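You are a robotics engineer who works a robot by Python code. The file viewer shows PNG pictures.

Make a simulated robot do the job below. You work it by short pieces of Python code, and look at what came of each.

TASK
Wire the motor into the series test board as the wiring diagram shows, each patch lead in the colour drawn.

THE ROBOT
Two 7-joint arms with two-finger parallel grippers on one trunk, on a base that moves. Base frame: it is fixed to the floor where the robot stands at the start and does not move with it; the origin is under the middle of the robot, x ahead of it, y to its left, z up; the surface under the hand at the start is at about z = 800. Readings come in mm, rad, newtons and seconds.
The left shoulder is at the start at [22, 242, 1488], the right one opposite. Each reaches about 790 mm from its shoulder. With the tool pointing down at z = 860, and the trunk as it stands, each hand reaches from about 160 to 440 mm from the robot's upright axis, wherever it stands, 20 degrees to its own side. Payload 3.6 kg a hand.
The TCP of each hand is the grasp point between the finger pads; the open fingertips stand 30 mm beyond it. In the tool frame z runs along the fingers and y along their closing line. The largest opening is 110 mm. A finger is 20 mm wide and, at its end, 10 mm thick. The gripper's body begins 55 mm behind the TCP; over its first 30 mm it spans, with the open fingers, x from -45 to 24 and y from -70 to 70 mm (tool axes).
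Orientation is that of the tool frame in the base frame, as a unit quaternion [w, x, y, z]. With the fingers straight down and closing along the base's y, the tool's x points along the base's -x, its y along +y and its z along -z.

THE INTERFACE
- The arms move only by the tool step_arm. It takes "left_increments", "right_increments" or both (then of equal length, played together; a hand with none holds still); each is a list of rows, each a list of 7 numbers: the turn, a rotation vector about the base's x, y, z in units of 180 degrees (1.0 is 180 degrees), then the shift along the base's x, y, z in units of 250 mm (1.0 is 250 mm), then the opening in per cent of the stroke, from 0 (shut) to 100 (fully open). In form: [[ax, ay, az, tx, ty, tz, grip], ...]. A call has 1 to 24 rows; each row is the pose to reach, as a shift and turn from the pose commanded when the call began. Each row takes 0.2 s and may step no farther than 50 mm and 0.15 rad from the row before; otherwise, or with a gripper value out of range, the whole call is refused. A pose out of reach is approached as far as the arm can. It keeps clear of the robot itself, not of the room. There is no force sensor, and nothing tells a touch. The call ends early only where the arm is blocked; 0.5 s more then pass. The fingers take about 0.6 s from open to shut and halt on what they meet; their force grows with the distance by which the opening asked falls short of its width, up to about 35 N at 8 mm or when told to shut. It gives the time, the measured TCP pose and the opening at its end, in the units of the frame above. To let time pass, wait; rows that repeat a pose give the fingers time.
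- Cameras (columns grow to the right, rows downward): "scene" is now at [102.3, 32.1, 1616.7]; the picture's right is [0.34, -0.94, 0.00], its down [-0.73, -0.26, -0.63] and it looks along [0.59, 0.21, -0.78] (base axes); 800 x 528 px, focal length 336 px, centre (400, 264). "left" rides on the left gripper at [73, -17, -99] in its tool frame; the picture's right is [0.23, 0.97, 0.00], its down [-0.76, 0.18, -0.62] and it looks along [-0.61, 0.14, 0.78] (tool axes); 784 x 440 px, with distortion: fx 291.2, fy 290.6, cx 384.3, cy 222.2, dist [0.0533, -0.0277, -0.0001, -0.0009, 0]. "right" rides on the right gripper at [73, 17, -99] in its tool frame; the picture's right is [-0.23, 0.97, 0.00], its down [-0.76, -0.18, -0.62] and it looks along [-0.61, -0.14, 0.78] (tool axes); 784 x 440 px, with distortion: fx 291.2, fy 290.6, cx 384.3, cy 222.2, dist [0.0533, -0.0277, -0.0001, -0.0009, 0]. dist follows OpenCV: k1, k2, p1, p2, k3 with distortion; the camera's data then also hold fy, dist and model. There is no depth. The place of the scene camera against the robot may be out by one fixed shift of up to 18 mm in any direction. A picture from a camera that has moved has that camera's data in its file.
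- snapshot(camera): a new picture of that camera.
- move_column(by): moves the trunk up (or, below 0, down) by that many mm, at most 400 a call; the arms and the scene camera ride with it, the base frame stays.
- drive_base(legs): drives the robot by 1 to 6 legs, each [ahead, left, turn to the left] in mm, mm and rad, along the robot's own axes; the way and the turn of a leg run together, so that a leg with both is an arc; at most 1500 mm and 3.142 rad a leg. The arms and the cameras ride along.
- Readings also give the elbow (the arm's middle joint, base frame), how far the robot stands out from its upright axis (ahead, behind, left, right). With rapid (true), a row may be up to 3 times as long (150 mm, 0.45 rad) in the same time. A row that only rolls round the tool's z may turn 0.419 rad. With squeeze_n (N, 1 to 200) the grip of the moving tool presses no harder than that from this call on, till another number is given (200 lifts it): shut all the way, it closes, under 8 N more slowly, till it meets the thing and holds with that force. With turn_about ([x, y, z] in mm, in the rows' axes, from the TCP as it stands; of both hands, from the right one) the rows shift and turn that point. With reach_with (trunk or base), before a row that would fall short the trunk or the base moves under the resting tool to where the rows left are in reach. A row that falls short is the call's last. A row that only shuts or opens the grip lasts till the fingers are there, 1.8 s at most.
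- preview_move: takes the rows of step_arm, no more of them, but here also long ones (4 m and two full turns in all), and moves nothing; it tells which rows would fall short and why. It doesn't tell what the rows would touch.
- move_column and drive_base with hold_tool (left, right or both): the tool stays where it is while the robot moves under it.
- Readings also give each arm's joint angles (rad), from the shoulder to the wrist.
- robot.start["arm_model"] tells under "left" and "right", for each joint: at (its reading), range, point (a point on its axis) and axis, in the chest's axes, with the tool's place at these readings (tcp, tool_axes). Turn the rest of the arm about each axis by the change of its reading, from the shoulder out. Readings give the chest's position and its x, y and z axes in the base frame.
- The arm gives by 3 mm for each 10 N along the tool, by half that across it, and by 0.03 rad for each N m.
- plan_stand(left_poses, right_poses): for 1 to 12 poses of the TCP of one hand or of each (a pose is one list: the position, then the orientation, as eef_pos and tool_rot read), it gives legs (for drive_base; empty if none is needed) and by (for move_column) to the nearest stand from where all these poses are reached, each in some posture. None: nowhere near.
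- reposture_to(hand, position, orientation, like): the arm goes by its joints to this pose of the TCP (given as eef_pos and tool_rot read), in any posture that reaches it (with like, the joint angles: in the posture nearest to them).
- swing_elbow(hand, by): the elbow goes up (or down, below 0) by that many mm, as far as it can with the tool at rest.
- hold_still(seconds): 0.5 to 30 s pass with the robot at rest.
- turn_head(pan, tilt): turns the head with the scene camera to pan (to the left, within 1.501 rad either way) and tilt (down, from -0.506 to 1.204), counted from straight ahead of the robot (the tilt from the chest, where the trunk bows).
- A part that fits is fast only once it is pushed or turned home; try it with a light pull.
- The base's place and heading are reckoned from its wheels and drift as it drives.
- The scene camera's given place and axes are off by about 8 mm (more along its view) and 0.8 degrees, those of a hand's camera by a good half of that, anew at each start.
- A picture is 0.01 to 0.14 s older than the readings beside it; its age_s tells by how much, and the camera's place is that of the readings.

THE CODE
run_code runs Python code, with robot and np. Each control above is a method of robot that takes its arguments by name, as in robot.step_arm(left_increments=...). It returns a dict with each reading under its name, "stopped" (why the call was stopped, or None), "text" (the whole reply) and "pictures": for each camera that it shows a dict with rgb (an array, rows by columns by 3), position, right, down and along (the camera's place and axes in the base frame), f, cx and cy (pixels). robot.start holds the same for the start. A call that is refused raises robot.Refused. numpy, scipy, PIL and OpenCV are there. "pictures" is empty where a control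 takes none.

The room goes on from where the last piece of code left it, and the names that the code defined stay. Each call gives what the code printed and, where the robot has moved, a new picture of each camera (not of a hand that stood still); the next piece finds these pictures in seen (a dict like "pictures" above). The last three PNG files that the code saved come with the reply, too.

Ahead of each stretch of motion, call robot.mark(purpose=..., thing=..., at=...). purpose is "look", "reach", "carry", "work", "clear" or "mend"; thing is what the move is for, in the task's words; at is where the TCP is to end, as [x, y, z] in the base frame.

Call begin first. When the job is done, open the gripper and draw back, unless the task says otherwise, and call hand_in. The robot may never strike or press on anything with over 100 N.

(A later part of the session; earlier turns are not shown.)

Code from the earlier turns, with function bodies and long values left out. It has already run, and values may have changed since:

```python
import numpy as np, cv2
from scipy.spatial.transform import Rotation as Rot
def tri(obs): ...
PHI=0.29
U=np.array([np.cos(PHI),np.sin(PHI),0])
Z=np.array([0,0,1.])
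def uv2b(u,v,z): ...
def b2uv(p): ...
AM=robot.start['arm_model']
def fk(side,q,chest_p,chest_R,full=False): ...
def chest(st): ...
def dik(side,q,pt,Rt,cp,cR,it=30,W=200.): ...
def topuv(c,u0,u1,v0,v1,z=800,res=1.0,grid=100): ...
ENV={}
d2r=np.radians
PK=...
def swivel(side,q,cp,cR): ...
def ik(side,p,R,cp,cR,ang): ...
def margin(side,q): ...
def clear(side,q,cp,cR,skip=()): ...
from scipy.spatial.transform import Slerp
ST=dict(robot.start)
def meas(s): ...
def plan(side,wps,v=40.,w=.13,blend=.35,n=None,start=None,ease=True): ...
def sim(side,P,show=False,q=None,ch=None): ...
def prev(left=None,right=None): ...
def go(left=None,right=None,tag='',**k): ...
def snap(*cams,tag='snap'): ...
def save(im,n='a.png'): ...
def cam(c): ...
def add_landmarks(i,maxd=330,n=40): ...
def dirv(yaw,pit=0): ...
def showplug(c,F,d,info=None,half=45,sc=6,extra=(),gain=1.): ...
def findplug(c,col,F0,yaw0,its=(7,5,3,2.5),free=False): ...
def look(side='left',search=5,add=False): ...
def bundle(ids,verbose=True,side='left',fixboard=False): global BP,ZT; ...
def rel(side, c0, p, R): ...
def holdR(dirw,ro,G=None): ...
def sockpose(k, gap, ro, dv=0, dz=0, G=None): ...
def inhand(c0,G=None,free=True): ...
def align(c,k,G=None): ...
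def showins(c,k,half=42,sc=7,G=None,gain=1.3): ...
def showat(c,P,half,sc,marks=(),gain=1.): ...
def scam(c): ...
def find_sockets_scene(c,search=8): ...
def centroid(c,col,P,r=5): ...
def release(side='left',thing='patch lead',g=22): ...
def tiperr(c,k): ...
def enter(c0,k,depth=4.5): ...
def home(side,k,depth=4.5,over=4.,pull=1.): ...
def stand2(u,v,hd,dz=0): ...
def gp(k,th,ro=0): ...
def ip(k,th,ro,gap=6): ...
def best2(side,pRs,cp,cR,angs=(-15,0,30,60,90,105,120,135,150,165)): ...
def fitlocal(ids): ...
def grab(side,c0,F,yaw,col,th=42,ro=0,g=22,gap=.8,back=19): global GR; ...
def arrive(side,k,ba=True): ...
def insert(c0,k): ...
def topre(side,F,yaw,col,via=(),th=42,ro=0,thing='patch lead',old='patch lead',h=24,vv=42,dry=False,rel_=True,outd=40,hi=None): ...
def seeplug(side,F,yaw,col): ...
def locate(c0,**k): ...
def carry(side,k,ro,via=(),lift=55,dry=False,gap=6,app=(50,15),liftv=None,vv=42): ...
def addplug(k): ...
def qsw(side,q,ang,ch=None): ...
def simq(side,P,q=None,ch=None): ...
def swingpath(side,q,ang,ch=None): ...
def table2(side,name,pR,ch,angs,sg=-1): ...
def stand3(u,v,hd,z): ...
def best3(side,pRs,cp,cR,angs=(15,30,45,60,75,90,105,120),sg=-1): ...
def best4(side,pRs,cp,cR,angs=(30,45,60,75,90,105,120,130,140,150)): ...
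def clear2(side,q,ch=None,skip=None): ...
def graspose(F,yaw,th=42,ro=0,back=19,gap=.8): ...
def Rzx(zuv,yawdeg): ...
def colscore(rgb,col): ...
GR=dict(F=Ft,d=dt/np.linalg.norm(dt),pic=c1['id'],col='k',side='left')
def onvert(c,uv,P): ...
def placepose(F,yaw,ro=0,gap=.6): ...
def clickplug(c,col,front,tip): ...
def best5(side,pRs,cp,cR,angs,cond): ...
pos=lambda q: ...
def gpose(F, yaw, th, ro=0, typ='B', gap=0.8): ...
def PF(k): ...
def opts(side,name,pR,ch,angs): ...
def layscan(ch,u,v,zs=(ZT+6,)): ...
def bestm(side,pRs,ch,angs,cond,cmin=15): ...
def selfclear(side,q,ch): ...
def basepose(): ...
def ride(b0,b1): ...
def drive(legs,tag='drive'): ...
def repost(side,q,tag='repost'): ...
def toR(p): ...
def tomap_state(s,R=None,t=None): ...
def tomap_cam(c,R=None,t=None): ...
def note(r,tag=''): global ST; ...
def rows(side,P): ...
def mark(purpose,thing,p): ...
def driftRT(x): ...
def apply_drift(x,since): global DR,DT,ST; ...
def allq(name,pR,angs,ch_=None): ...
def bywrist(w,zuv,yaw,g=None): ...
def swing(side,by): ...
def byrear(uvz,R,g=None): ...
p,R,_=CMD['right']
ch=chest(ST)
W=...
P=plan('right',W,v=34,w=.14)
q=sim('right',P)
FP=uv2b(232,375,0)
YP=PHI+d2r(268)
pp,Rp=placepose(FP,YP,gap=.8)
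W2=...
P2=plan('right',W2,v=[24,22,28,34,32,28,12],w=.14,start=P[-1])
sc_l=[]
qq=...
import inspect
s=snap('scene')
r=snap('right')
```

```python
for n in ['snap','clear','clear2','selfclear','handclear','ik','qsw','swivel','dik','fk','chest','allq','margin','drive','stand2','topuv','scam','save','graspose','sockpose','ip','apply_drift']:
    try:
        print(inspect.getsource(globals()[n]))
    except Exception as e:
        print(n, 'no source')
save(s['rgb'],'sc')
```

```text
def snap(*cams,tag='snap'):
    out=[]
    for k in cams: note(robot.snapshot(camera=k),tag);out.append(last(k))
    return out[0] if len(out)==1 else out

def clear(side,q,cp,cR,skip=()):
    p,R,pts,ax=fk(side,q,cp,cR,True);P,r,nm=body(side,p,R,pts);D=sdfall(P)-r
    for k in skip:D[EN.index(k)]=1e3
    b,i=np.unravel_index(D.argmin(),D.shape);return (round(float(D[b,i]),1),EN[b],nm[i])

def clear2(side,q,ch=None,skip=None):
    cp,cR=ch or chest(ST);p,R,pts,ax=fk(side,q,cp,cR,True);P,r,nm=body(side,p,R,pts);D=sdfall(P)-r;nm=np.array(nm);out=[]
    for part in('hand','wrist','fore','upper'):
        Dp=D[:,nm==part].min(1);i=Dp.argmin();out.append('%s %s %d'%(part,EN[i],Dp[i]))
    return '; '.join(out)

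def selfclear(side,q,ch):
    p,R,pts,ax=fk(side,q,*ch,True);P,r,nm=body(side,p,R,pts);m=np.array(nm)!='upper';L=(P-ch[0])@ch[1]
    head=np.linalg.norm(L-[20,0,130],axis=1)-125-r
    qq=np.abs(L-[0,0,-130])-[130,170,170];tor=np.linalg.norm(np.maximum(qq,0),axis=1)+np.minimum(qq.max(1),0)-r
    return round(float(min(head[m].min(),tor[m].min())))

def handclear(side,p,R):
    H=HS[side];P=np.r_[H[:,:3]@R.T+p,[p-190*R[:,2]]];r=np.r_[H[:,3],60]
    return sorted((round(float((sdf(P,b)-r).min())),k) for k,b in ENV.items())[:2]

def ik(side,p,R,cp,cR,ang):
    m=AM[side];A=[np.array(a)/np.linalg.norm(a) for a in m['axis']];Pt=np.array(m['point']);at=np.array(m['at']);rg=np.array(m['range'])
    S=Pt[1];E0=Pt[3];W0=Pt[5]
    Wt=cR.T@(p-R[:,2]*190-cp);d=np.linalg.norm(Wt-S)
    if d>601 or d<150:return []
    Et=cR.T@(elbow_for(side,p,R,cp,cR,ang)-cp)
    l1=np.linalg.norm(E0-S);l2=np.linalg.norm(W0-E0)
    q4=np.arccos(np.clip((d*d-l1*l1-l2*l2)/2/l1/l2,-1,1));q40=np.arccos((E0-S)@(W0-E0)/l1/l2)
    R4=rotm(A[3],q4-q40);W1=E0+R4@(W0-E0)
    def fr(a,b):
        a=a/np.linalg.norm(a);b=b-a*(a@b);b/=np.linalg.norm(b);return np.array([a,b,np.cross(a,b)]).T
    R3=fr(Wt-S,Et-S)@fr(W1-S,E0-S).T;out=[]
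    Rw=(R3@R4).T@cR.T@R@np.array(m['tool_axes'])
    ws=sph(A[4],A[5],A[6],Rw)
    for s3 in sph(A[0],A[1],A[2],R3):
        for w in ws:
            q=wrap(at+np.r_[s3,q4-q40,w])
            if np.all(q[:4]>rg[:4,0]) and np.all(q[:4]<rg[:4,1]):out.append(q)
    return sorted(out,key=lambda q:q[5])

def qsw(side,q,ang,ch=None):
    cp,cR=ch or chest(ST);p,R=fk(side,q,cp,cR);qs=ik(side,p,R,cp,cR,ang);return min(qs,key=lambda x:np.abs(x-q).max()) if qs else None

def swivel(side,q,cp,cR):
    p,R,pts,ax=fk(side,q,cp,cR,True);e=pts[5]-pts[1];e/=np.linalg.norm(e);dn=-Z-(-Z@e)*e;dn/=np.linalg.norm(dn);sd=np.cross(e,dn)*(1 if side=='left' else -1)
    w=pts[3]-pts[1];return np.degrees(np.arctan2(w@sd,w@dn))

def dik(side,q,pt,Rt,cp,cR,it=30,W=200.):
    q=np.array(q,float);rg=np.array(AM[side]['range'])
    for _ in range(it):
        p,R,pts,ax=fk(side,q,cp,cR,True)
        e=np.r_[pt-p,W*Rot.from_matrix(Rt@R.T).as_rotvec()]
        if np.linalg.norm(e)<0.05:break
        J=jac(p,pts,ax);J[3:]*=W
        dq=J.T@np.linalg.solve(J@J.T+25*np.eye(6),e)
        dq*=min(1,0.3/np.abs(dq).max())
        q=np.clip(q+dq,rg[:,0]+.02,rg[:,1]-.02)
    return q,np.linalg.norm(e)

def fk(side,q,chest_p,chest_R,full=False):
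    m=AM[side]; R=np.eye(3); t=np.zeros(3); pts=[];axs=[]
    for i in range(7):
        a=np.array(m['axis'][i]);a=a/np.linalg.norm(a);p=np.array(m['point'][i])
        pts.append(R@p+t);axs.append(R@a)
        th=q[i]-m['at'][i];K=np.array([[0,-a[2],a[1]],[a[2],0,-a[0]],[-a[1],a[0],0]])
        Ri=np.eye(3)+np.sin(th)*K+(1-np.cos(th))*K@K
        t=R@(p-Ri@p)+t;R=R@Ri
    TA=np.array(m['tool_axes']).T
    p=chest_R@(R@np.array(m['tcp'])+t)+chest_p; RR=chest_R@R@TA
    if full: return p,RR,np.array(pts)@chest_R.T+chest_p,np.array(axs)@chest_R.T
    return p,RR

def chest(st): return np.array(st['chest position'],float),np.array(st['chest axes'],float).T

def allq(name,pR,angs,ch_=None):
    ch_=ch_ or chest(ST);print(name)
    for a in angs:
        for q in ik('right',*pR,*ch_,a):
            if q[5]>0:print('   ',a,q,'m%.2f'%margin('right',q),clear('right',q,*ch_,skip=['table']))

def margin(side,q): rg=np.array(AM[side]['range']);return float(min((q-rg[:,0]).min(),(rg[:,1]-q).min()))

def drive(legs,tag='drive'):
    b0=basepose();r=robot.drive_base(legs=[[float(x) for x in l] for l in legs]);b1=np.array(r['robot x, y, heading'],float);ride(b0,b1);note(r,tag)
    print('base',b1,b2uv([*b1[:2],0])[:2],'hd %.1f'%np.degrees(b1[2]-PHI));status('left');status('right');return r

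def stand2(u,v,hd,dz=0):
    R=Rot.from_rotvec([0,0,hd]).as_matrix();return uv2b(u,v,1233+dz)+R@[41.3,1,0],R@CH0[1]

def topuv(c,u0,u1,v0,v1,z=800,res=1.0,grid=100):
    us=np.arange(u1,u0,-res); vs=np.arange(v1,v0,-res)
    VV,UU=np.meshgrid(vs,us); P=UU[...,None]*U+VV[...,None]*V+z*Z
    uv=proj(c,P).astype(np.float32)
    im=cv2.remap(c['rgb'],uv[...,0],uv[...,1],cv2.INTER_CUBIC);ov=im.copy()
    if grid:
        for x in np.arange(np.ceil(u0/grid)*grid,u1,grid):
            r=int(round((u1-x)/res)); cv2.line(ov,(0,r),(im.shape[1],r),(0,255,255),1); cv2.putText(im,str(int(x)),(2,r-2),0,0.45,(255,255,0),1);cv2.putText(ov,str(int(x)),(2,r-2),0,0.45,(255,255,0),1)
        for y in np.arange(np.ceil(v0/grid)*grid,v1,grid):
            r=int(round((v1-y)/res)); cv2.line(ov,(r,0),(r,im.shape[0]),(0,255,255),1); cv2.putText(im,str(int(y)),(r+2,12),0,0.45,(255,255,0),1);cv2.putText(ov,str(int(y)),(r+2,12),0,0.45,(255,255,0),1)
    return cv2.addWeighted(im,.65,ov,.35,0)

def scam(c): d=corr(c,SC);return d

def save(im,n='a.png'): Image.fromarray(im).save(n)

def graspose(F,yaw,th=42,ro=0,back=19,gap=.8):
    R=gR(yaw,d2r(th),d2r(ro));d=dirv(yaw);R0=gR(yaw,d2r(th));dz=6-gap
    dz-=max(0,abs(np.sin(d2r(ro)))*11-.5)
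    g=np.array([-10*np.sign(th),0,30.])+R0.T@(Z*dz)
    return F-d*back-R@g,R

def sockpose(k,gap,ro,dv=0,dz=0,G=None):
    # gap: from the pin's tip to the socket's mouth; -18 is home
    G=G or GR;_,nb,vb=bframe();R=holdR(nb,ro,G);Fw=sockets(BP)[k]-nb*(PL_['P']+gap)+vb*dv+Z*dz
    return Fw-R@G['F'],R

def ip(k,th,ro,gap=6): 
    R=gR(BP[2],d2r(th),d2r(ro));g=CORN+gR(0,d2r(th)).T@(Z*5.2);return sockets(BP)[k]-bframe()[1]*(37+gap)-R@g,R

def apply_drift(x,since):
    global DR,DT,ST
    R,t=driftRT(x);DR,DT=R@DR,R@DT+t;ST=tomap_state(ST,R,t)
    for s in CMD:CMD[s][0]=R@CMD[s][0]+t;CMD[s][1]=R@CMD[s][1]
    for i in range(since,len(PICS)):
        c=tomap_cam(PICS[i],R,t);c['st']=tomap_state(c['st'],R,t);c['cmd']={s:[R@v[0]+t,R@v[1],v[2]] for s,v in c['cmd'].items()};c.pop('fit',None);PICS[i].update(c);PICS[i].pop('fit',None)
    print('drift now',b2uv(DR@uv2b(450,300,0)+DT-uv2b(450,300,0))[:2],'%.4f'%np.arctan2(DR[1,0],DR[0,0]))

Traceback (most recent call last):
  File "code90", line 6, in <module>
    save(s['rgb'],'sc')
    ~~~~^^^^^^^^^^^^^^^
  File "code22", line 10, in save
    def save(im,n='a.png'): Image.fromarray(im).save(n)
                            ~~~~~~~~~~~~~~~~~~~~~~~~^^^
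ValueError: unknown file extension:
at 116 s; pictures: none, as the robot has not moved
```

```python
def showW(W):
    for x in W:
        R=x[1];print(b2uv(x[0]).round(),'rear',b2uv(x[0]+R@(GR['F']-GR['d']*40)).round(),'z',b2uv(R[:,2]).round(2),'x',b2uv(R[:,0]).round(2),'wrist',b2uv(x[0]-R[:,2]*190).round())
showW(W);print();showW(W2)
for k,v in ENV.items():print(k,b2uv(v[0]).round(),v[2])
print(PK)
q=sim('right',P,True)
```

```text
[ 491. -314.  923.] rear [ 457. -320.  896.] z [-0.36 -0.11 -0.92] x [ 0.92  0.09 -0.37] wrist [ 561. -293. 1099.]
[ 536. -260. 1061.] rear [ 511. -266. 1025.] z [-0.1 -0.  -1. ] x [ 0.96  0.26 -0.1 ] wrist [ 555. -260. 1250.]
[ 550. -110. 1111.] rear [ 538. -125. 1071.] z [ 0.08  0.   -1.  ] x [0.7  0.71 0.06] wrist [ 535. -110. 1300.]
[ 523.  125. 1179.] rear [ 527.  121. 1135.] z [ 0.12  0.42 -0.9 ] x [0.04 0.9  0.43] wrist [ 500.   45. 1350.]
[ 512.  243. 1384.] rear [ 543.  259. 1357.] z [ 0.35  0.73 -0.59] x [-0.8   0.56  0.21] wrist [ 445.  105. 1495.]
[ 413.  274. 1452.] rear [ 440.  300. 1430.] z [ 0.15  0.73 -0.67] x [-0.99  0.07 -0.15] wrist [ 384.  135. 1579.]

[ 285.  267. 1431.] rear [ 292.  305. 1410.] z [-0.12  0.6  -0.79] x [-0.55 -0.7  -0.45] wrist [ 307.  154. 1582.]
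[ 283.  268. 1358.] rear [ 287.  305. 1335.] z [-0.1   0.5  -0.86] x [-0.34 -0.83 -0.45] wrist [ 303.  172. 1521.]
[ 278.  402. 1272.] rear [ 280.  440. 1250.] z [-0.05  0.51 -0.86] x [-0.19 -0.85 -0.49] wrist [ 287.  306. 1436.]
[ 254.  483. 1105.] rear [ 255.  520. 1080.] z [-0.    0.45 -0.89] x [-0.04 -0.89 -0.45] wrist [ 254.  398. 1275.]
[235. 420. 927.] rear [236. 455. 900.] z [ 0.01  0.37 -0.93] x [-0.03 -0.93 -0.37] wrist [ 232.  349. 1104.]
[232. 380. 859.] rear [233. 415. 832.] z [ 0.01  0.37 -0.93] x [-0.03 -0.93 -0.37] wrist [ 230.  309. 1035.]
[232. 380. 834.] rear [233. 415. 807.] z [ 0.01  0.37 -0.93] x [-0.03 -0.93 -0.37] wrist [ 230.  309. 1010.]
board [646. 324. 941.] [ 56. 280. 141.]
fuse [ 576.  215. 1054.] [14. 27. 14.]
switch [ 583.  105. 1039.] [ 7. 17. 21.]
button [ 577.  439. 1045.] [13.  13.5 15. ]
meter [ 581.  550. 1044.] [ 9.  40.  28.5]
lamp [ 622.  329. 1122.] [28.5 29.  42.5]
motor [ 643.  500. 1125.] [ 47.5 100.   45. ]
card [337. -28. 935.] [215.   154.51   3.  ]
cardbase [356. -28. 800.] [101.5 215.5   5. ]
strut1 [377. 104. 840.] [47.5  6.5 40. ]
strut1b [365. 104. 920.] [35.   6.5 40. ]
strut2 [ 382. -159.  840.] [51.5  6.5 40. ]
strut2b [ 369. -158.  920.] [39.   6.5 40. ]
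wallb [ 840.  550. 1250.] [  60. 1050. 1250.]
wallr [  -0. -500. 1250.] [ 900.  100. 1250.]
jig [430. 795. 758.] [100.  155.   17.5]
jigpins [430. 815. 805.] [30. 85. 65.]
thandle [499. 702. 848.] [ 13.   57.5 107.5]
pump [ 385. 1040.  898.] [235.  160.  102.5]
ring [600. 800. 758.] [ 40.  100.   17.5]
table [539.  55. 762.] [361.  555.   22.5]
plugNI [569. 291. 850.] [21.   6.5  6.5]
plugPO [571. 137. 850.] [21.   6.5  6.5]
plugSI [567. 401. 850.] [21.   6.5  6.5]
plugBO [566. 467. 850.] [21.   6.5  6.5]
plugSO [568. 357. 850.] [21.   6.5  6.5]
{'Y1a': (526, 441, -33), 'Y1b': (509, 402, -30), 'R1a': (460, 338, -13), 'R1b': (450, 295, -10), 'R2a': (363, 259, -105), 'R2b': (323, 270, -105), 'B1a': (269, 304, -88), 'K1a': (545, 167, 82), 'K1b': (508.2, 171, 83), 'B2a': (465, -279, 4), 'B2b': (468, -320, 5), 'R3a': (645, -52, 102), 'R3b': (612, -82, 99), 'K2a': (733, -53, 86), 'K2b': (690, -53, 90), 'Y2a': (749, -128, 90), 'Y2b': (708, -133, 90)}
0 [ 477. -314.  851.] [ 1.24  1.93 -2.1   1.61 -1.73  1.21 -0.19] 139 (37.0, 'wallr', 'hand')
1 [ 484. -314.  884.] [ 1.2   2.   -1.96  1.66 -1.78  1.32 -0.24] 135 (34.3, 'wallr', 'upper')
2 [ 491. -312.  916.] [ 1.15  2.05 -1.84  1.69 -1.81  1.43 -0.28] 131 (32.7, 'wallr', 'upper')
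3 [ 499. -305.  947.] [ 1.14  2.12 -1.74  1.75 -1.82  1.48 -0.32] 127 (30.3, 'wallr', 'upper')
4 [ 509. -293.  977.] [ 1.14  2.18 -1.64  1.81 -1.82  1.52 -0.36] 123 (29.0, 'wallr', 'upper')
5 [ 519. -281. 1007.] [ 1.14  2.23 -1.54  1.85 -1.8   1.56 -0.39] 119 (28.5, 'wallr', 'upper')
6 [ 528. -268. 1035.] [ 1.15  2.27 -1.46  1.89 -1.79  1.59 -0.42] 116 (28.5, 'wallr', 'upper')
7 [ 535. -248. 1057.] [ 1.16  2.29 -1.38  1.94 -1.78  1.61 -0.43] 112 (28.4, 'wallr', 'upper')
8 [ 539. -222. 1073.] [ 1.15  2.29 -1.3   2.01 -1.79  1.63 -0.45] 110 (29.8, 'wallr', 'upper')
9 [ 543. -191. 1084.] [ 1.15  2.27 -1.22  2.09 -1.8   1.63 -0.45] 108 (30.8, 'wallr', 'upper')
10 [ 546. -159. 1094.] [ 1.14  2.24 -1.14  2.16 -1.82  1.65 -0.44] 106 (32.2, 'wallr', 'upper')
11 [ 547. -128. 1105.] [ 1.13  2.19 -1.06  2.22 -1.84  1.66 -0.44] 104 (34.3, 'wallr', 'upper')
12 [ 547.  -96. 1114.] [ 1.13  2.14 -0.98  2.26 -1.84  1.68 -0.44] 101 (36.4, 'wallr', 'upper')
13 [ 545.  -64. 1124.] [ 1.15  2.09 -0.92  2.3  -1.83  1.68 -0.45] 98 (38.4, 'wallr', 'upper')
14 [ 541.  -32. 1133.] [ 1.16  2.02 -0.86  2.33 -1.81  1.69 -0.45] 95 (42.4, 'wallr', 'upper')
15 [ 537.   -0. 1143.] [ 1.17  1.94 -0.79  2.35 -1.81  1.7  -0.45] 92 (49.3, 'wallr', 'upper')
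16 [ 534.   32. 1152.] [ 1.17  1.84 -0.72  2.36 -1.82  1.72 -0.45] 88 (60.1, 'wallr', 'upper')
17 [ 530.   63. 1162.] [ 1.16  1.72 -0.65  2.35 -1.85  1.75 -0.46] 83 (75.7, 'wallr', 'upper')
18 [ 527.   91. 1175.] [ 1.17  1.6  -0.59  2.34 -1.9   1.82 -0.5 ] 78 (95.6, 'wallr', 'upper')
19 [ 524.  116. 1191.] [ 1.22  1.47 -0.56  2.31 -1.95  1.9  -0.56] 72 (109.8, 'card', 'upper')
20 [ 522.  138. 1211.] [ 1.32  1.35 -0.57  2.32 -2.07  2.01 -0.63] 66 (104.2, 'card', 'upper')
21 [ 520.  156. 1234.] [ 1.43  1.26 -0.6   2.3  -2.16  2.08 -0.72] 63 (105.9, 'card', 'upper')
22 [ 519.  171. 1260.] [ 1.54  1.19 -0.64  2.28 -2.21  2.12 -0.82] 61 (112.2, 'card', 'upper')
23 [ 517.  187. 1286.] [ 1.63  1.13 -0.68  2.25 -2.26  2.13 -0.91] 60 (118.1, 'card', 'upper')
24 [ 516.  202. 1312.] [ 1.71  1.07 -0.71  2.21 -2.29  2.13 -1.01] 59 (123.7, 'card', 'upper')
25 [ 515.  217. 1338.] [ 1.78  1.01 -0.73  2.17 -2.31  2.11 -1.11] 58 (129.5, 'card', 'upper')
26 [ 511.  231. 1363.] [ 1.83  0.96 -0.74  2.13 -2.32  2.08 -1.2 ] 58 (134.9, 'card', 'upper')
27 [ 501.  242. 1384.] [ 1.88  0.92 -0.75  2.1  -2.31  2.05 -1.29] 58 (140.7, 'card', 'upper')
28 [ 485.  251. 1402.] [ 1.96  0.86 -0.78  2.04 -2.27  2.07 -1.41] 58 (147.6, 'card', 'upper')
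29 [ 465.  258. 1417.] [ 2.02  0.81 -0.8   2.   -2.22  2.09 -1.52] 59 (153.4, 'card', 'upper')
30 [ 443.  264. 1431.] [ 2.09  0.75 -0.82  1.95 -2.18  2.11 -1.63] 61 (159.6, 'card', 'upper')
31 [ 422.  271. 1446.] [ 2.15  0.69 -0.85  1.89 -2.14  2.13 -1.74] 64 (164.9, 'card', 'upper')
32 [ 413.  274. 1452.] [ 2.18  0.67 -0.86  1.86 -2.12  2.14 -1.8 ] 65 (166.4, 'card', 'upper')
sim right 33 rows; worst (28.4, 'wallr', 'upper', 7) margin 0.16 err 0.0 q [ 2.18  0.67 -0.86  1.86 -2.12  2.14 -1.8 ] swivel 65
at 116 s; pictures: none, as the robot has not moved
```

```python
s=snap('scene');save(cv2.resize(s['rgb'],None,fx=1.6,fy=1.6,interpolation=cv2.INTER_CUBIC),'sc.png')
save(topuv(scam(s),150,800,-400,700,z=803,res=.8),'top.png')
print(AM['right']['range'],AM['left']['range'])
```

```text
[[-1.15192, 2.96706], [-0.40143, 2.56563], [-2.56563, 2.56563], [0.03491, 2.51327], [-2.86234, 2.86234], [-2.86234, 2.86234], [-3.00197, 3.00197]] [[-1.15192, 2.96706], [-0.40143, 2.56563], [-2.56563, 2.56563], [0.03491, 2.51327], [-2.86234, 2.86234], [-2.86234, 2.86234], [-3.00197, 3.00197]]
at 116 s; pictures: sc.png, top.png
```

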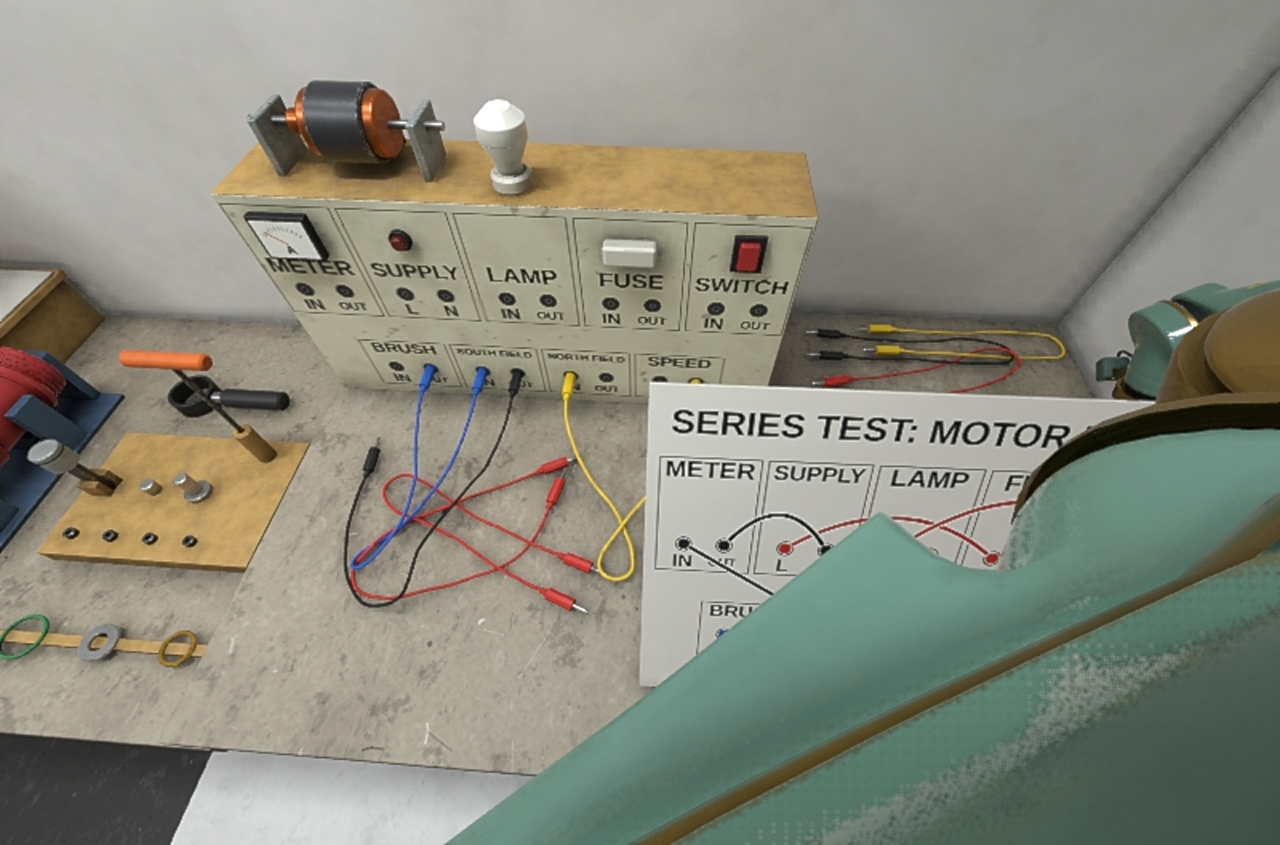

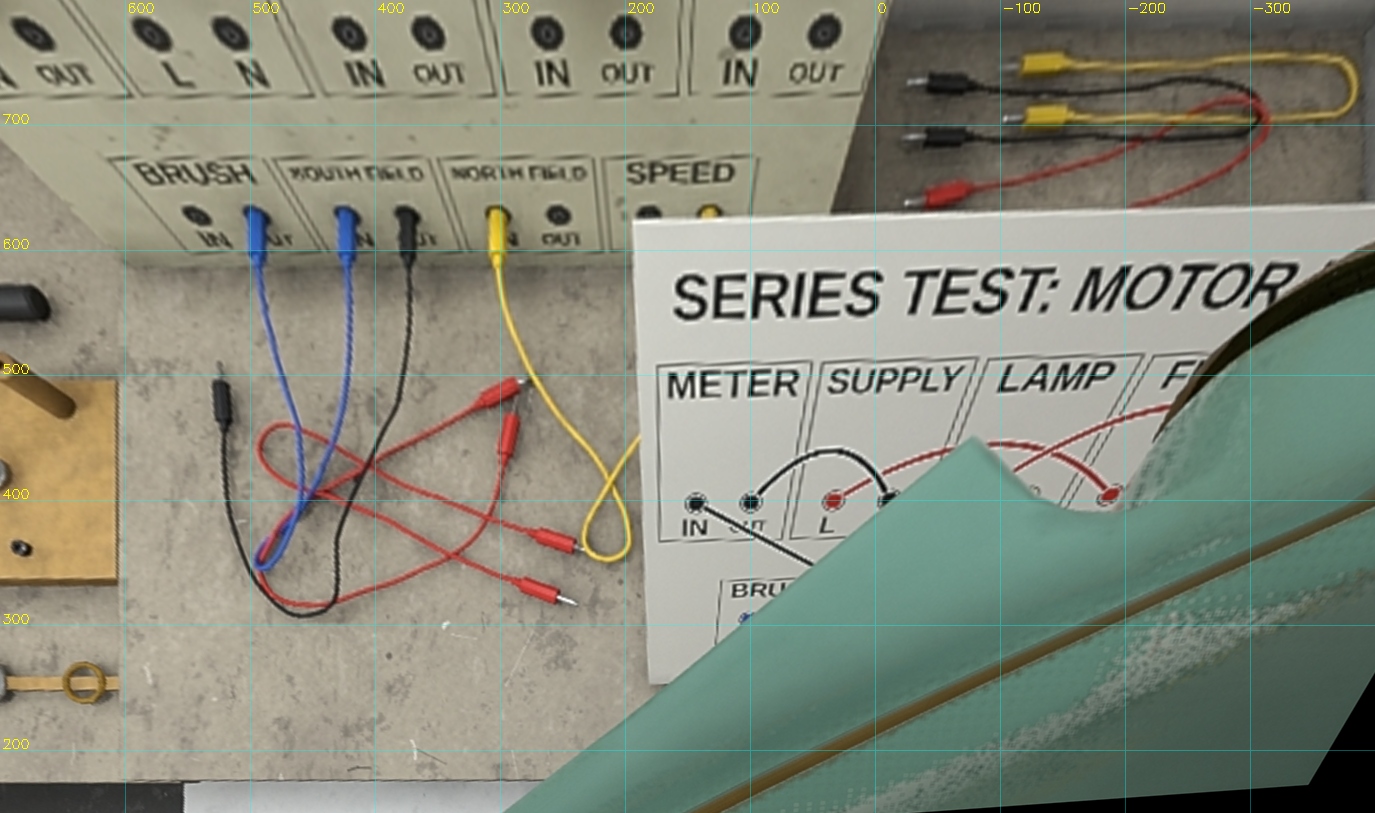

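```python
ch=chest(ST)
for FPv in (375,420,460):
  for yaw in (-92,-120):
    pR=placepose(uv2b(232,FPv,0),PHI+d2r(yaw));print('v',FPv,'yaw',yaw)
    for a in (20,40,60,80,100,115,130):
        for q in ik('right',*pR,*ch,a):
            if q[5]>0:print('   ',a,q,'m%.2f'%margin('right',q),clear('right',q,*ch,skip=['table']),selfclear('right',q,ch))
```

```text
v 375 yaw -92
    20 [ 0.39  0.09 -1.13  1.91  2.69  1.92  2.88] m0.12 (-45.9, 'card', 'upper') -5
    40 [ 0.65  0.17 -1.38  1.91  2.92  1.81 -3.07] m-0.07 (-45.8, 'card', 'fore') 46
    60 [ 0.93  0.19 -1.65  1.91 -3.14  1.65 -2.73] m-0.28 (-56.2, 'card', 'upper') 53
    80 [ 1.2   0.13 -1.91  1.91 -2.94  1.45 -2.39] m-0.08 (-49.5, 'card', 'fore') 53
    100 [ 1.44  0.01 -2.14  1.91 -2.78  1.22 -2.05] m0.08 (2.5, 'card', 'fore') 53
    115 [ 1.61 -0.12 -2.3   1.91 -2.7   1.05 -1.79] m0.16 (46.2, 'card', 'fore') 53
    130 [ 1.76 -0.26 -2.43  1.91 -2.66  0.87 -1.52] m0.13 (84.7, 'card', 'fore') 53
v 375 yaw -120
    20 [ 0.41  0.03 -1.21  1.87  2.43  2.09 -2.97] m0.03 (-38.0, 'card', 'upper') -14
    40 [ 0.67  0.1  -1.45  1.87  2.68  2.04 -2.66] m0.18 (-51.5, 'card', 'fore') 32
    60 [ 0.94  0.09 -1.7   1.87  2.96  1.91 -2.31] m-0.10 (-46.1, 'card', 'upper') 32
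    80 [ 1.2   0.03 -1.94  1.87 -3.06  1.71 -1.97] m-0.19 (-50.4, 'card', 'fore') 32
    100 [ 1.44 -0.1  -2.15  1.87 -2.82  1.47 -1.64] m0.04 (15.5, 'card', 'fore') 32
    115 [ 1.61 -0.22 -2.29  1.87 -2.67  1.28 -1.4 ] m0.18 (64.5, 'card', 'fore') 32
    130 [ 1.76 -0.36 -2.42  1.87 -2.55  1.08 -1.17] m0.04 (107.0, 'card', 'fore') 32
v 420 yaw -92
    20 [ 0.46 -0.03 -1.11  1.73  2.73  1.87  2.88] m0.12 (-36.0, 'card', 'upper') 0
    40 [ 0.7   0.06 -1.36  1.73  2.98  1.76 -3.09] m-0.12 (-52.3, 'card', 'fore') 53
    60 [ 0.95  0.08 -1.61  1.73 -3.06  1.59 -2.77] m-0.20 (-44.5, 'card', 'upper') 82
    80 [ 1.21  0.04 -1.86  1.73 -2.84  1.39 -2.45] m0.02 (-44.0, 'card', 'fore') 82
    100 [ 1.44 -0.07 -2.1   1.73 -2.65  1.16 -2.15] m0.21 (15.9, 'card', 'fore') 82
    115 [ 1.6  -0.18 -2.26  1.73 -2.54  0.97 -1.91] m0.23 (60.7, 'card', 'fore') 82
    130 [ 1.74 -0.31 -2.4   1.73 -2.47  0.78 -1.67] m0.09 (99.5, 'card', 'fore') 82
v 420 yaw -120
    20 [ 0.47 -0.08 -1.18  1.69  2.49  2.02 -2.96] m0.05 (-26.6, 'strut1b', 'upper') -2
    40 [ 0.71 -0.02 -1.42  1.69  2.75  1.96 -2.66] m0.11 (-60.1, 'card', 'upper') 48
    60 [ 0.96 -0.01 -1.66  1.69  3.04  1.83 -2.34] m-0.18 (-49.9, 'card', 'fore') 60
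    80 [ 1.21 -0.06 -1.89  1.69 -2.97  1.63 -2.03] m-0.10 (-40.2, 'card', 'upper') 60
    100 [ 1.44 -0.16 -2.11  1.69 -2.71  1.4  -1.73] m0.15 (24.6, 'card', 'upper') 60
    115 [ 1.59 -0.27 -2.26  1.69 -2.55  1.21 -1.52] m0.13 (72.9, 'card', 'fore') 60
    130 [ 1.74 -0.4  -2.39  1.69 -2.4   1.   -1.31] m0.00 (116.3, 'card', 'upper') 60
v 460 yaw -92
    20 [ 0.52 -0.13 -1.09  1.56  2.78  1.8   2.89] m0.08 (-28.7, 'strut1b', 'upper') 16
    40 [ 0.74 -0.05 -1.33  1.56  3.04  1.69 -3.1 ] m-0.17 (-59.1, 'card', 'upper') 60
    60 [ 0.98 -0.02 -1.58  1.56 -2.99  1.53 -2.81] m-0.13 (-49.4, 'card', 'fore') 98
    80 [ 1.21 -0.05 -1.83  1.56 -2.75  1.33 -2.52] m0.11 (-37.1, 'card', 'upper') 107
    100 [ 1.43 -0.14 -2.07  1.56 -2.53  1.1  -2.25] m0.26 (23.1, 'card', 'upper') 107
    115 [ 1.58 -0.24 -2.23  1.56 -2.39  0.91 -2.05] m0.16 (67.9, 'card', 'fore') 107
    130 [ 1.72 -0.36 -2.39  1.56 -2.28  0.72 -1.84] m0.04 (108.1, 'card', 'fore') 107
v 460 yaw -120
    20 [ 0.53 -0.19 -1.16  1.51  2.54  1.93 -2.93] m0.07 (-11.5, 'strut1b', 'upper') 12
    40 [ 0.75 -0.12 -1.39  1.51  2.82  1.88 -2.66] m0.05 (-43.8, 'card', 'upper') 56
    60 [ 0.98 -0.11 -1.62  1.51  3.11  1.75 -2.37] m-0.24 (-56.5, 'card', 'upper') 85
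    80 [ 1.21 -0.14 -1.86  1.51 -2.89  1.56 -2.09] m-0.03 (-32.5, 'card', 'upper') 85
    100 [ 1.42 -0.23 -2.08  1.51 -2.62  1.34 -1.82] m0.17 (29.3, 'card', 'upper') 85
    115 [ 1.57 -0.33 -2.24  1.51 -2.43  1.15 -1.64] m0.07 (75.8, 'card', 'upper') 85
at 116 s; pictures: none, as the robot has not moved
```

```python
qe=sim('right',P)
def mkW2(land,FP,yaw=268):
    W2=[byrear((land[0]+10,land[1],1400),Rzx((-.05,.6,-.79),235)),
        byrear((land[0],land[1],1335),Rzx((-.05,.5,-.86),250)),
        byrear((land[0]-5,land[1]+130,1250),Rzx((-.03,.5,-.86),260)),
        byrear((255,540,1080),Rzx((0,.45,-.89),267))]
    pp,RR=placepose(uv2b(*FP,0),PHI+d2r(yaw))
    W2+=[(pp+uv2b(3,40,93),RR),(pp+Z*25,RR),(pp,RR)]
    return W2
W2=mkW2((290,310),(228,400))
P2=plan('right',W2,v=[40]*6+[15],w=.14,start=P[-1])
for a in (65,80,95,105,115):
    q0=qsw('right',qe,a)
    if q0 is None:print(a,None);continue
    print(a,q0,'m%.2f'%margin('right',q0),'elbow dz',round(fk('right',q0,*ch,True)[2][3][2]-fk('right',qe,*ch,True)[2][3][2]),selfclear('right',q0,ch));sim('right',P2,q=q0)
```

```text
sim right 33 rows; worst (28.4, 'wallr', 'upper', 7) margin 0.16 err 0.0 q [ 2.18  0.67 -0.86  1.86 -2.12  2.14 -1.8 ] swivel 65
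65 [ 2.18  0.67 -0.85  1.86 -2.12  2.15 -1.8 ] m0.65 elbow dz 0 124
sim right 27 rows; worst (-30.2, 'card', 'fore', 26) margin 0.03 err 0.0 q [ 1.27  0.05 -1.95  1.81 -2.84  1.36 -2.33] swivel 85
80 [ 2.41  0.77 -1.17  1.86 -1.82  1.84 -1.69] m0.56 elbow dz 28 124
sim right 27 rows; worst (16.0, 'card', 'fore', 26) margin 0.16 err 0.0 q [ 1.45 -0.05 -2.13  1.81 -2.7   1.18 -2.08] swivel 101
95 [ 2.69  0.82 -1.54  1.86 -1.54  1.58 -1.66] m0.28 elbow dz 58 124
sim right 27 rows; worst (48.0, 'table', 'hand', 26) margin 0.22 err 0.0 q [ 1.63 -0.18 -2.3   1.81 -2.6   0.98 -1.8 ] swivel 118
105 [ 2.88  0.8  -1.79  1.86 -1.36  1.42 -1.68] m0.08 elbow dz 78 124
sim right 27 rows; worst (48.0, 'table', 'hand', 26) margin 0.09 err 0.0 q [ 1.74 -0.29 -2.41  1.81 -2.56  0.83 -1.6 ] swivel 129
115 [-0.08  2.38  1.11  1.86 -1.17  1.28 -1.74] m0.18 elbow dz 96 124
sim right 27 rows; worst (29.1, 'card', 'hand', 26) margin 0.02 err 352.7 q [-1.13  2.55  0.9   2.26 -2.84  1.25 -1.56] swivel 118
at 116 s; pictures: none, as the robot has not moved
```

```python
def tryW(Wx,show=False):
    Px=plan('right',Wx,v=[32]+[42]*(len(Wx)-1),w=.14);q=sim('right',Px,show);return Px,q
for w3,w4,w5 in [((500,-20,1350),(480,30,1520),(420,110,1610)),((510,0,1360),(470,40,1540),(400,120,1600)),((520,-40,1370),(500,10,1540),(420,110,1610))]:
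    Wx=W[:3]+[bywrist(w3,(.12,.35,-.93),75),bywrist(w4,(.25,.6,-.76),120),bywrist(w5,(.25,.73,-.63),155),W[5]]
    showW(Wx[3:]);Px,q=tryW(Wx)
```

```text
[ 523.   46. 1173.] rear [ 522.   40. 1130.] z [ 0.12  0.35 -0.93] x [0.23 0.9  0.37] wrist [ 500.  -20. 1350.]
[ 527.  144. 1376.] rear [ 551.  152. 1339.] z [ 0.25  0.6  -0.76] x [-0.65  0.68  0.33] wrist [ 480.   30. 1520.]
[ 468.  249. 1490.] rear [ 498.  269. 1464.] z [ 0.25  0.73 -0.63] x [-0.93  0.36  0.05] wrist [ 420.  110. 1610.]
[ 413.  274. 1452.] rear [ 440.  300. 1430.] z [ 0.15  0.73 -0.67] x [-0.99  0.07 -0.15] wrist [ 384.  135. 1579.]
sim right 30 rows; worst (28.2, 'wallr', 'upper', 6) margin 0.17 err 0.0 q [ 2.12  0.62 -0.76  1.86 -2.24  2.26 -1.86] swivel 60
[ 533.   66. 1183.] rear [ 532.   60. 1140.] z [ 0.12  0.35 -0.93] x [0.23 0.9  0.37] wrist [ 510.    0. 1360.]
[ 517.  154. 1396.] rear [ 541.  162. 1359.] z [ 0.25  0.6  -0.76] x [-0.65  0.68  0.33] wrist [ 470.   40. 1540.]
[ 448.  259. 1480.] rear [ 478.  279. 1454.] z [ 0.25  0.73 -0.63] x [-0.93  0.36  0.05] wrist [ 400.  120. 1600.]
[ 413.  274. 1452.] rear [ 440.  300. 1430.] z [ 0.15  0.73 -0.67] x [-0.99  0.07 -0.15] wrist [ 384.  135. 1579.]
sim right 30 rows; worst (28.2, 'wallr', 'upper', 6) margin 0.20 err 0.0 q [ 2.12  0.62 -0.77  1.86 -2.23  2.25 -1.85] swivel 60
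[ 543.   26. 1193.] rear [ 542.   20. 1150.] z [ 0.12  0.35 -0.93] x [0.23 0.9  0.37] wrist [ 520.  -40. 1370.]
[ 547.  124. 1396.] rear [ 571.  132. 1359.] z [ 0.25  0.6  -0.76] x [-0.65  0.68  0.33] wrist [ 500.   10. 1540.]
[ 468.  249. 1490.] rear [ 498.  269. 1464.] z [ 0.25  0.73 -0.63] x [-0.93  0.36  0.05] wrist [ 420.  110. 1610.]
[ 413.  274. 1452.] rear [ 440.  300. 1430.] z [ 0.15  0.73 -0.67] x [-0.99  0.07 -0.15] wrist [ 384.  135. 1579.]
sim right 30 rows; worst (28.2, 'wallr', 'upper', 6) margin 0.24 err 0.0 q [ 2.08  0.58 -0.7   1.86 -2.33  2.35 -1.91] swivel 57
at 116 s; pictures: none, as the robot has not moved
```

```python
Wx=W[:3]+[bywrist((505,-30,1360),(.10,.35,-.93),72),bywrist((465,15,1540),(.18,.6,-.78),115),bywrist((400,105,1605),(.18,.73,-.65),158),byrear((400,310,1440),Rzx((.08,.7,-.7),195))]
showW(Wx);Px,qe=tryW(Wx)
print([selfclear('right',qe,ch)])
prev(right=Px)
# preview the whole way with sparse rows
sub=Px[1::2]+[Px[-1]]
print(robot.preview_move(right_increments=rows('right',sub))['text'])
for a in (80,90,100):
    q0=qsw('right',qe,a);print(a,q0,'elbow dz',round(fk('right',q0,*ch,True)[2][3][2]-fk('right',qe,*ch,True)[2][3][2]))
    P2=plan('right',W2,v=[40]*6+[15],w=.14,start=Px[-1]);sim('right',P2,q=q0)
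```

```text
[ 491. -314.  923.] rear [ 457. -320.  896.] z [-0.36 -0.11 -0.92] x [ 0.92  0.09 -0.37] wrist [ 561. -293. 1099.]
[ 536. -260. 1061.] rear [ 511. -266. 1025.] z [-0.1 -0.  -1. ] x [ 0.96  0.26 -0.1 ] wrist [ 555. -260. 1250.]
[ 550. -110. 1111.] rear [ 538. -125. 1071.] z [ 0.08  0.   -1.  ] x [0.7  0.71 0.06] wrist [ 535. -110. 1300.]
[ 524.   37. 1183.] rear [ 521.   31. 1139.] z [ 0.1   0.35 -0.93] x [0.29 0.88 0.36] wrist [ 505.  -30. 1360.]
[ 499.  129. 1392.] rear [ 519.  137. 1353.] z [ 0.18  0.6  -0.78] x [-0.57  0.71  0.41] wrist [ 465.   15. 1540.]
[ 434.  245. 1481.] rear [ 462.  266. 1454.] z [ 0.18  0.73 -0.65] x [-0.95  0.3   0.07] wrist [ 400.  105. 1605.]
[ 376.  281. 1463.] rear [ 400.  310. 1440.] z [ 0.08  0.7  -0.7 ] x [-0.98 -0.08 -0.19] wrist [ 360.  147. 1597.]
sim right 31 rows; worst (28.2, 'wallr', 'upper', 6) margin 0.20 err 0.0 q [ 2.18  0.53 -0.77  1.8  -2.18  2.29 -1.94] swivel 64
[107]
preview: every row is in reach
right hand would fall short: row 15, 16 (row 15: joint 1, 6 at its end (1 is at the shoulder); short by 25.0 mm and 3.526 rad; another posture of the arm reaches the last pose; with reach_with the robot looks for a place from which the rows are in reach)
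80 [ 2.38  0.66 -1.07  1.8  -1.84  1.96 -1.81] elbow dz 27
sim right 26 rows; worst (1.7, 'card', 'fore', 25) margin 0.12 err 0.0 q [ 1.4  -0.02 -2.08  1.81 -2.74  1.24 -2.15] swivel 96
90 [ 2.54  0.71 -1.28  1.8  -1.64  1.78 -1.78] elbow dz 46
sim right 26 rows; worst (33.2, 'card', 'fore', 25) margin 0.20 err 0.0 q [ 1.52 -0.09 -2.19  1.81 -2.66  1.11 -1.98] swivel 107
100 [ 2.71  0.73 -1.51  1.8  -1.46  1.61 -1.79] elbow dz 64
sim right 26 rows; worst (48.0, 'table', 'hand', 25) margin 0.22 err 0.0 q [ 1.63 -0.18 -2.3   1.81 -2.6   0.97 -1.8 ] swivel 118
at 116 s; pictures: scene
```

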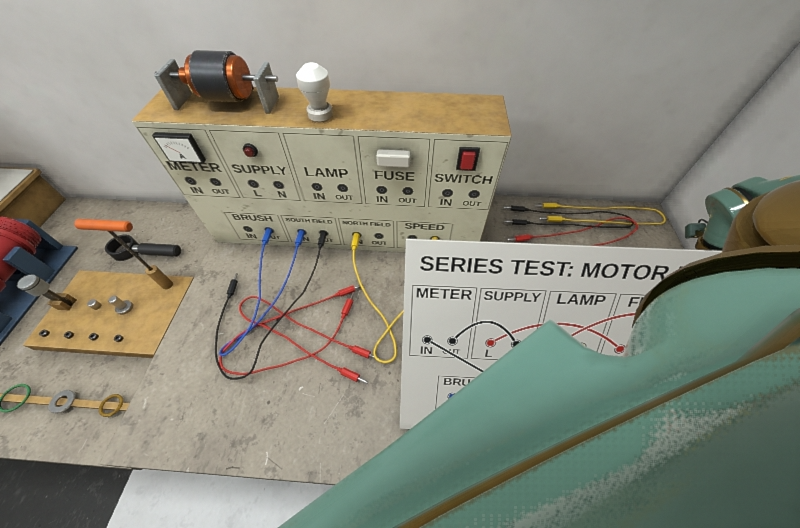

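```python
mark('carry','blue patch lead to the front of the board',placepose(uv2b(228,400,0),PHI+d2r(-92))[0])
r=go(right=Px,tag='B2carry')
s=snap('scene');save(cv2.resize(s['rgb'],None,fx=1.6,fy=1.6,interpolation=cv2.INTER_CUBIC),'sc.png')
```

```text
right t 123.2 uv [ 378.5  281.7 1462.1] err [ 2.7  1.3 -0.8] [ 1.  1. -2.] w 11.1 q [ 2.19  0.55 -0.79  1.8  -2.16  2.26 -1.94] sw 65 (168.8, 'card', 'upper') chest [  22.55  169.38 1232.2 ]
at 123 s; pictures: scene, right, sc.png
```

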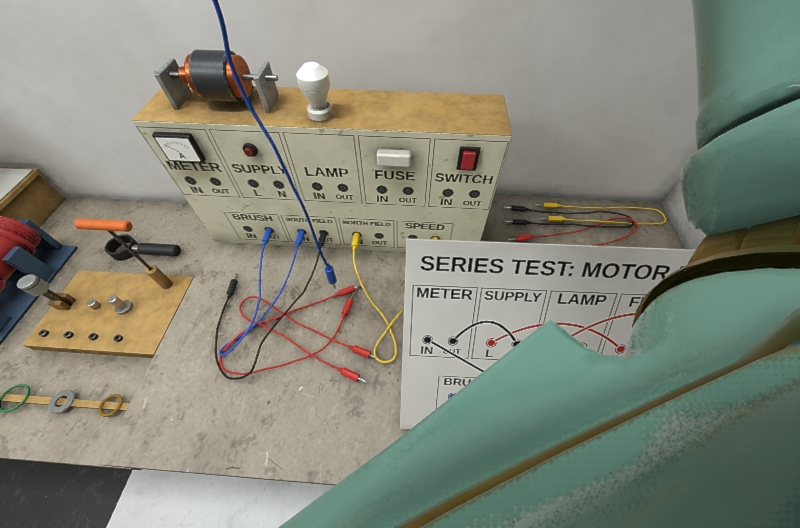

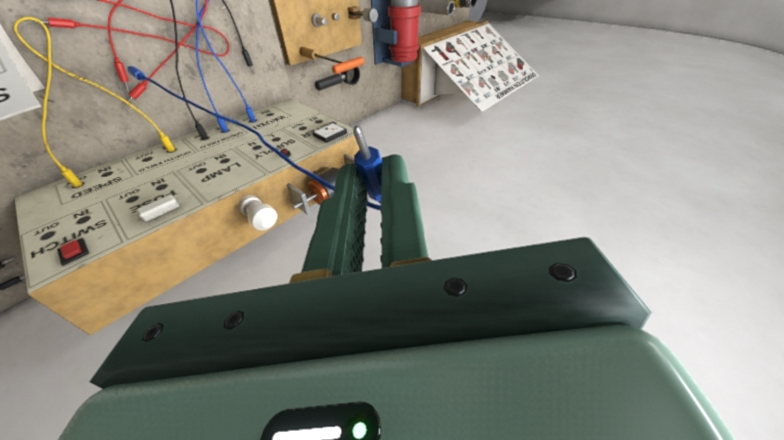

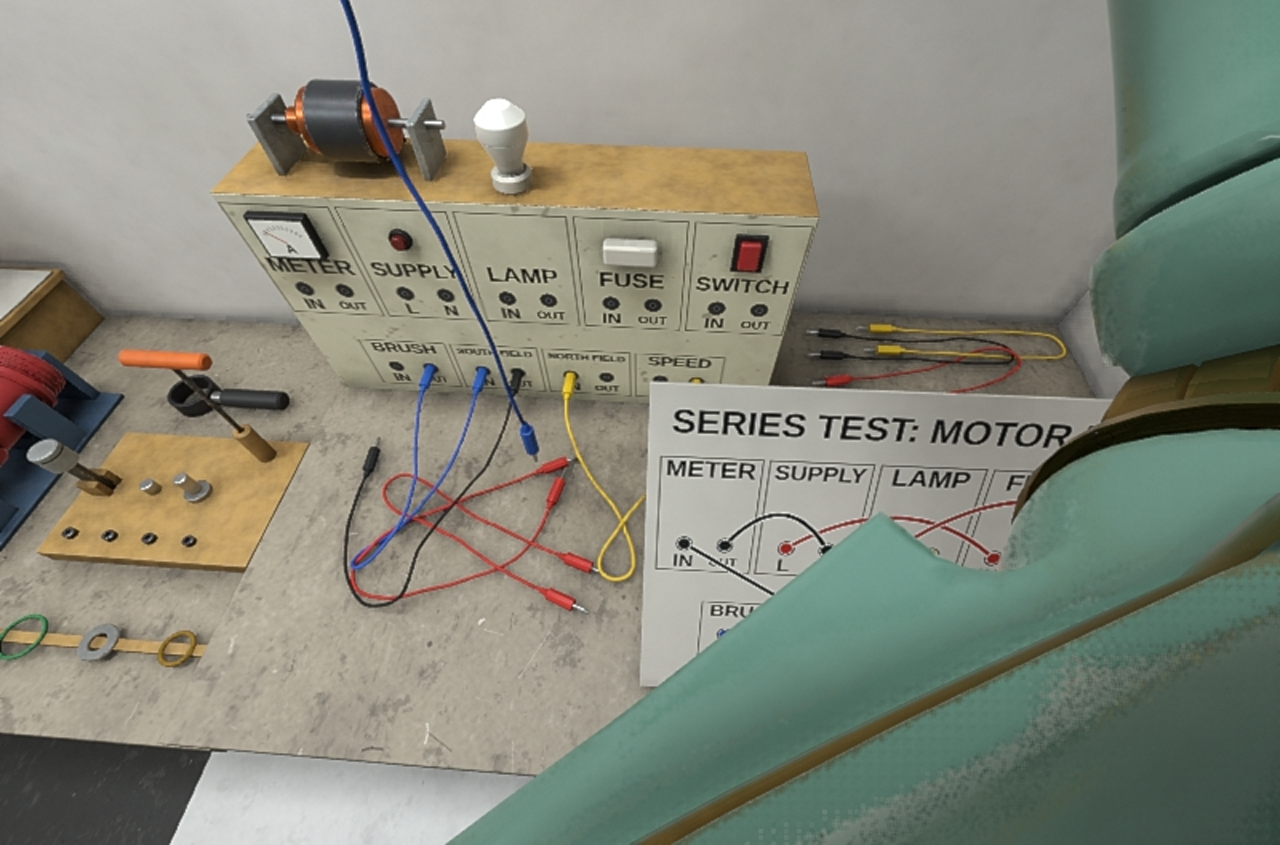

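```python
s=snap('scene');r=snap('right')
a=cv2.resize(s['rgb'][240:310,295:365],None,fx=8,fy=8,interpolation=cv2.INTER_CUBIC);b=cv2.resize(r['rgb'][40:110,100:170],None,fx=8,fy=8,interpolation=cv2.INTER_CUBIC)
save(np.hstack([a,b]),'z.png')
p,R=meas('right');print('rear',b2uv(p+R@(GR['F']-GR['d']*40)),'dir',b2uv(R@GR['d']))
try:
    X=tri([(scam(s),(332,277)),(cam(r),(135,73))]);print(X)
except Exception as e:print(e)
```

```text
rear [ 403.    310.42 1439.2 ] dir [-0.94 -0.33  0.09]
(array([319.01, 396.88, 952.63]), [array([ 1. , -0.2]), array([ 0.8, -0.6])])
at 126 s; pictures: z.png
```

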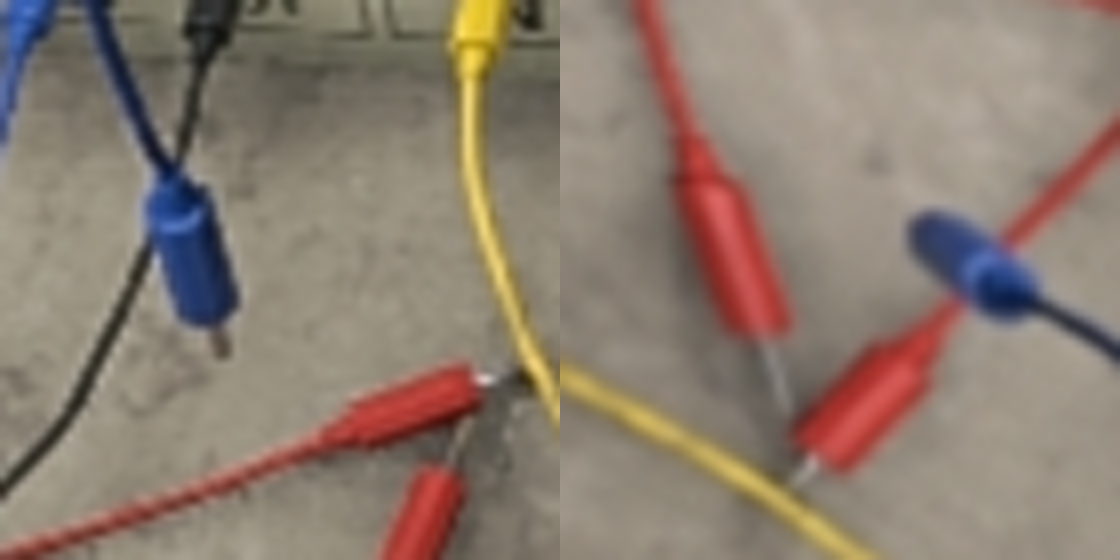

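```python
def simall(side,P,q=None,ch_=None):
    ch_=ch_ or chest(ST);cp,cR=ch_;q=np.array(ST[side+'_joint angles']) if q is None else q;pp,RR=fk(side,q,cp,cR);Q=[]
    for p,R,g in P:
        sl=Slerp([0,1],Rot.from_matrix([RR,R]))
        for t in(.5,1): q,e=dik(side,q,pp+(p-pp)*t,sl(t).as_matrix(),cp,cR,it=10)
        pp,RR=p,R;Q.append(q)
    return Q
def rep(side,P,q=None,ch_=None):
    ch_=ch_ or chest(ST);Q=simall(side,P,q,ch_);C=[clear(side,q,*ch_,skip=['table']) for q in Q];S_=[selfclear(side,q,ch_) for q in Q];i=int(np.argmin([c[0] for c in C]))
    print(len(P),'rows; env',C[i],i,'self',min(S_),int(np.argmin(S_)),'margin %.2f'%min(margin(side,q) for q in Q),'err %.1f'%max(np.linalg.norm(fk(side,q,*ch_)[0]-p[0]) for q,p in zip(Q,P)),'q',Q[-1],'sw %.0f'%swivel(side,Q[-1],*ch_));return Q
ch=chest(ST);qn=np.array(ST['right_joint angles']);q0=qsw('right',qn,96)
print('dz',fk('right',q0,*ch,True)[2][3][2]-fk('right',qn,*ch,True)[2][3][2])
def mkW2(land,FP,yaw=268,y0=262,zl=(-.2,.45,-.87)):
    W2=[byrear((land[0]+12,land[1],1385),Rzx((-.12,.55,-.82),y0-12)),
        byrear((land[0],land[1],1320),Rzx(zl,y0)),
        byrear((land[0]+3,land[1]+120,1245),Rzx((-.1,.45,-.88),265)),
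        byrear((255,545,1080),Rzx((0,.42,-.9),267))]
    pp,RR=placepose(uv2b(*FP,0),PHI+d2r(yaw))
    W2+=[(pp+uv2b(3,45,93),RR),(pp+Z*25,RR),(pp,RR)]
    return W2
for land in [(262,310),(262,330),(270,320)]:
  for y0 in (250,265):
    W2=mkW2(land,(226,400),y0=y0);P2=plan('right',W2,v=[40]*6+[15],w=.14);print(land,y0,end=' ');rep('right',P2,q0)
```

```text
dz 55.75366403407088
(262, 310) 250 26 rows; env (54.6, 'card', 'fore') 25 self -8 8 margin 0.25 err 0.0 q [ 1.6  -0.15 -2.27  1.82 -2.62  1.02 -1.86] sw 114
(262, 310) 265 27 rows; env (54.9, 'card', 'fore') 26 self 6 10 margin 0.25 err 0.0 q [ 1.6  -0.16 -2.27  1.82 -2.62  1.02 -1.86] sw 114
(262, 330) 250 25 rows; env (54.9, 'card', 'fore') 24 self -6 7 margin 0.25 err 0.0 q [ 1.6  -0.15 -2.27  1.82 -2.62  1.02 -1.86] sw 114
(262, 330) 265 27 rows; env (55.0, 'card', 'fore') 26 self 10 9 margin 0.25 err 0.0 q [ 1.6  -0.16 -2.27  1.82 -2.62  1.02 -1.86] sw 114
(270, 320) 250 25 rows; env (53.8, 'card', 'fore') 24 self 0 7 margin 0.24 err 0.0 q [ 1.6  -0.15 -2.26  1.82 -2.62  1.02 -1.86] sw 114
(270, 320) 265 27 rows; env (54.0, 'card', 'fore') 26 self 15 10 margin 0.24 err 0.0 q [ 1.6  -0.15 -2.26  1.82 -2.62  1.02 -1.86] sw 114
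at 126 s; pictures: none, as the robot has not moved
```

```python
swing('right',55)
W2=mkW2((262,330),(226,400),y0=265)
Pa=plan('right',[byrear((280,328,1392),Rzx((-.12,.55,-.82),250)),byrear((262,330,1345),Rzx((-.2,.45,-.87),265))],v=35,w=.14);rep('right',Pa);prev(right=Pa)
```

```text
right t 127.7 uv [ 378.4  281.7 1462.1] err [ 2.6  1.3 -0.8] [ 3. -1. -3.] w 11.1 q [ 2.6   0.73 -1.38  1.8  -1.57  1.7  -1.78] sw 94 (173.2, 'card', 'upper') chest [  24.05  168.59 1235.4 ]
10 rows; env (173.2, 'card', 'upper') 0 self 21 8 margin 0.30 err 0.0 q [ 2.42  0.54 -1.26  1.96 -1.36  1.65 -2.7 ] sw 103
preview: every row is in reach
at 128 s; pictures: scene
```

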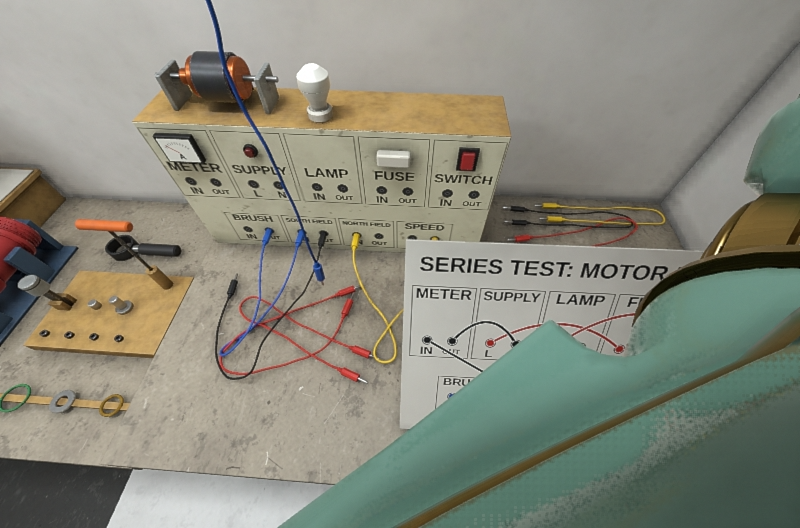

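```python
r=go(right=Pa,tag='B2land0')
s=snap('scene');r=snap('right')
save(topuv(scam(s),150,620,150,700,z=830,res=.7),'top.png')
```

```text
right t 130.7 uv [ 267.6  294.  1368.7] err [ 1.8  1.2 -0.6] [-2.  2.  3.] w 11.1 q [ 2.42  0.54 -1.26  1.96 -1.36  1.66 -2.71] sw 102 (171.7, 'card', 'upper') chest [  23.95  168.79 1233.2 ]
at 131 s; pictures: scene, right, top.png
```

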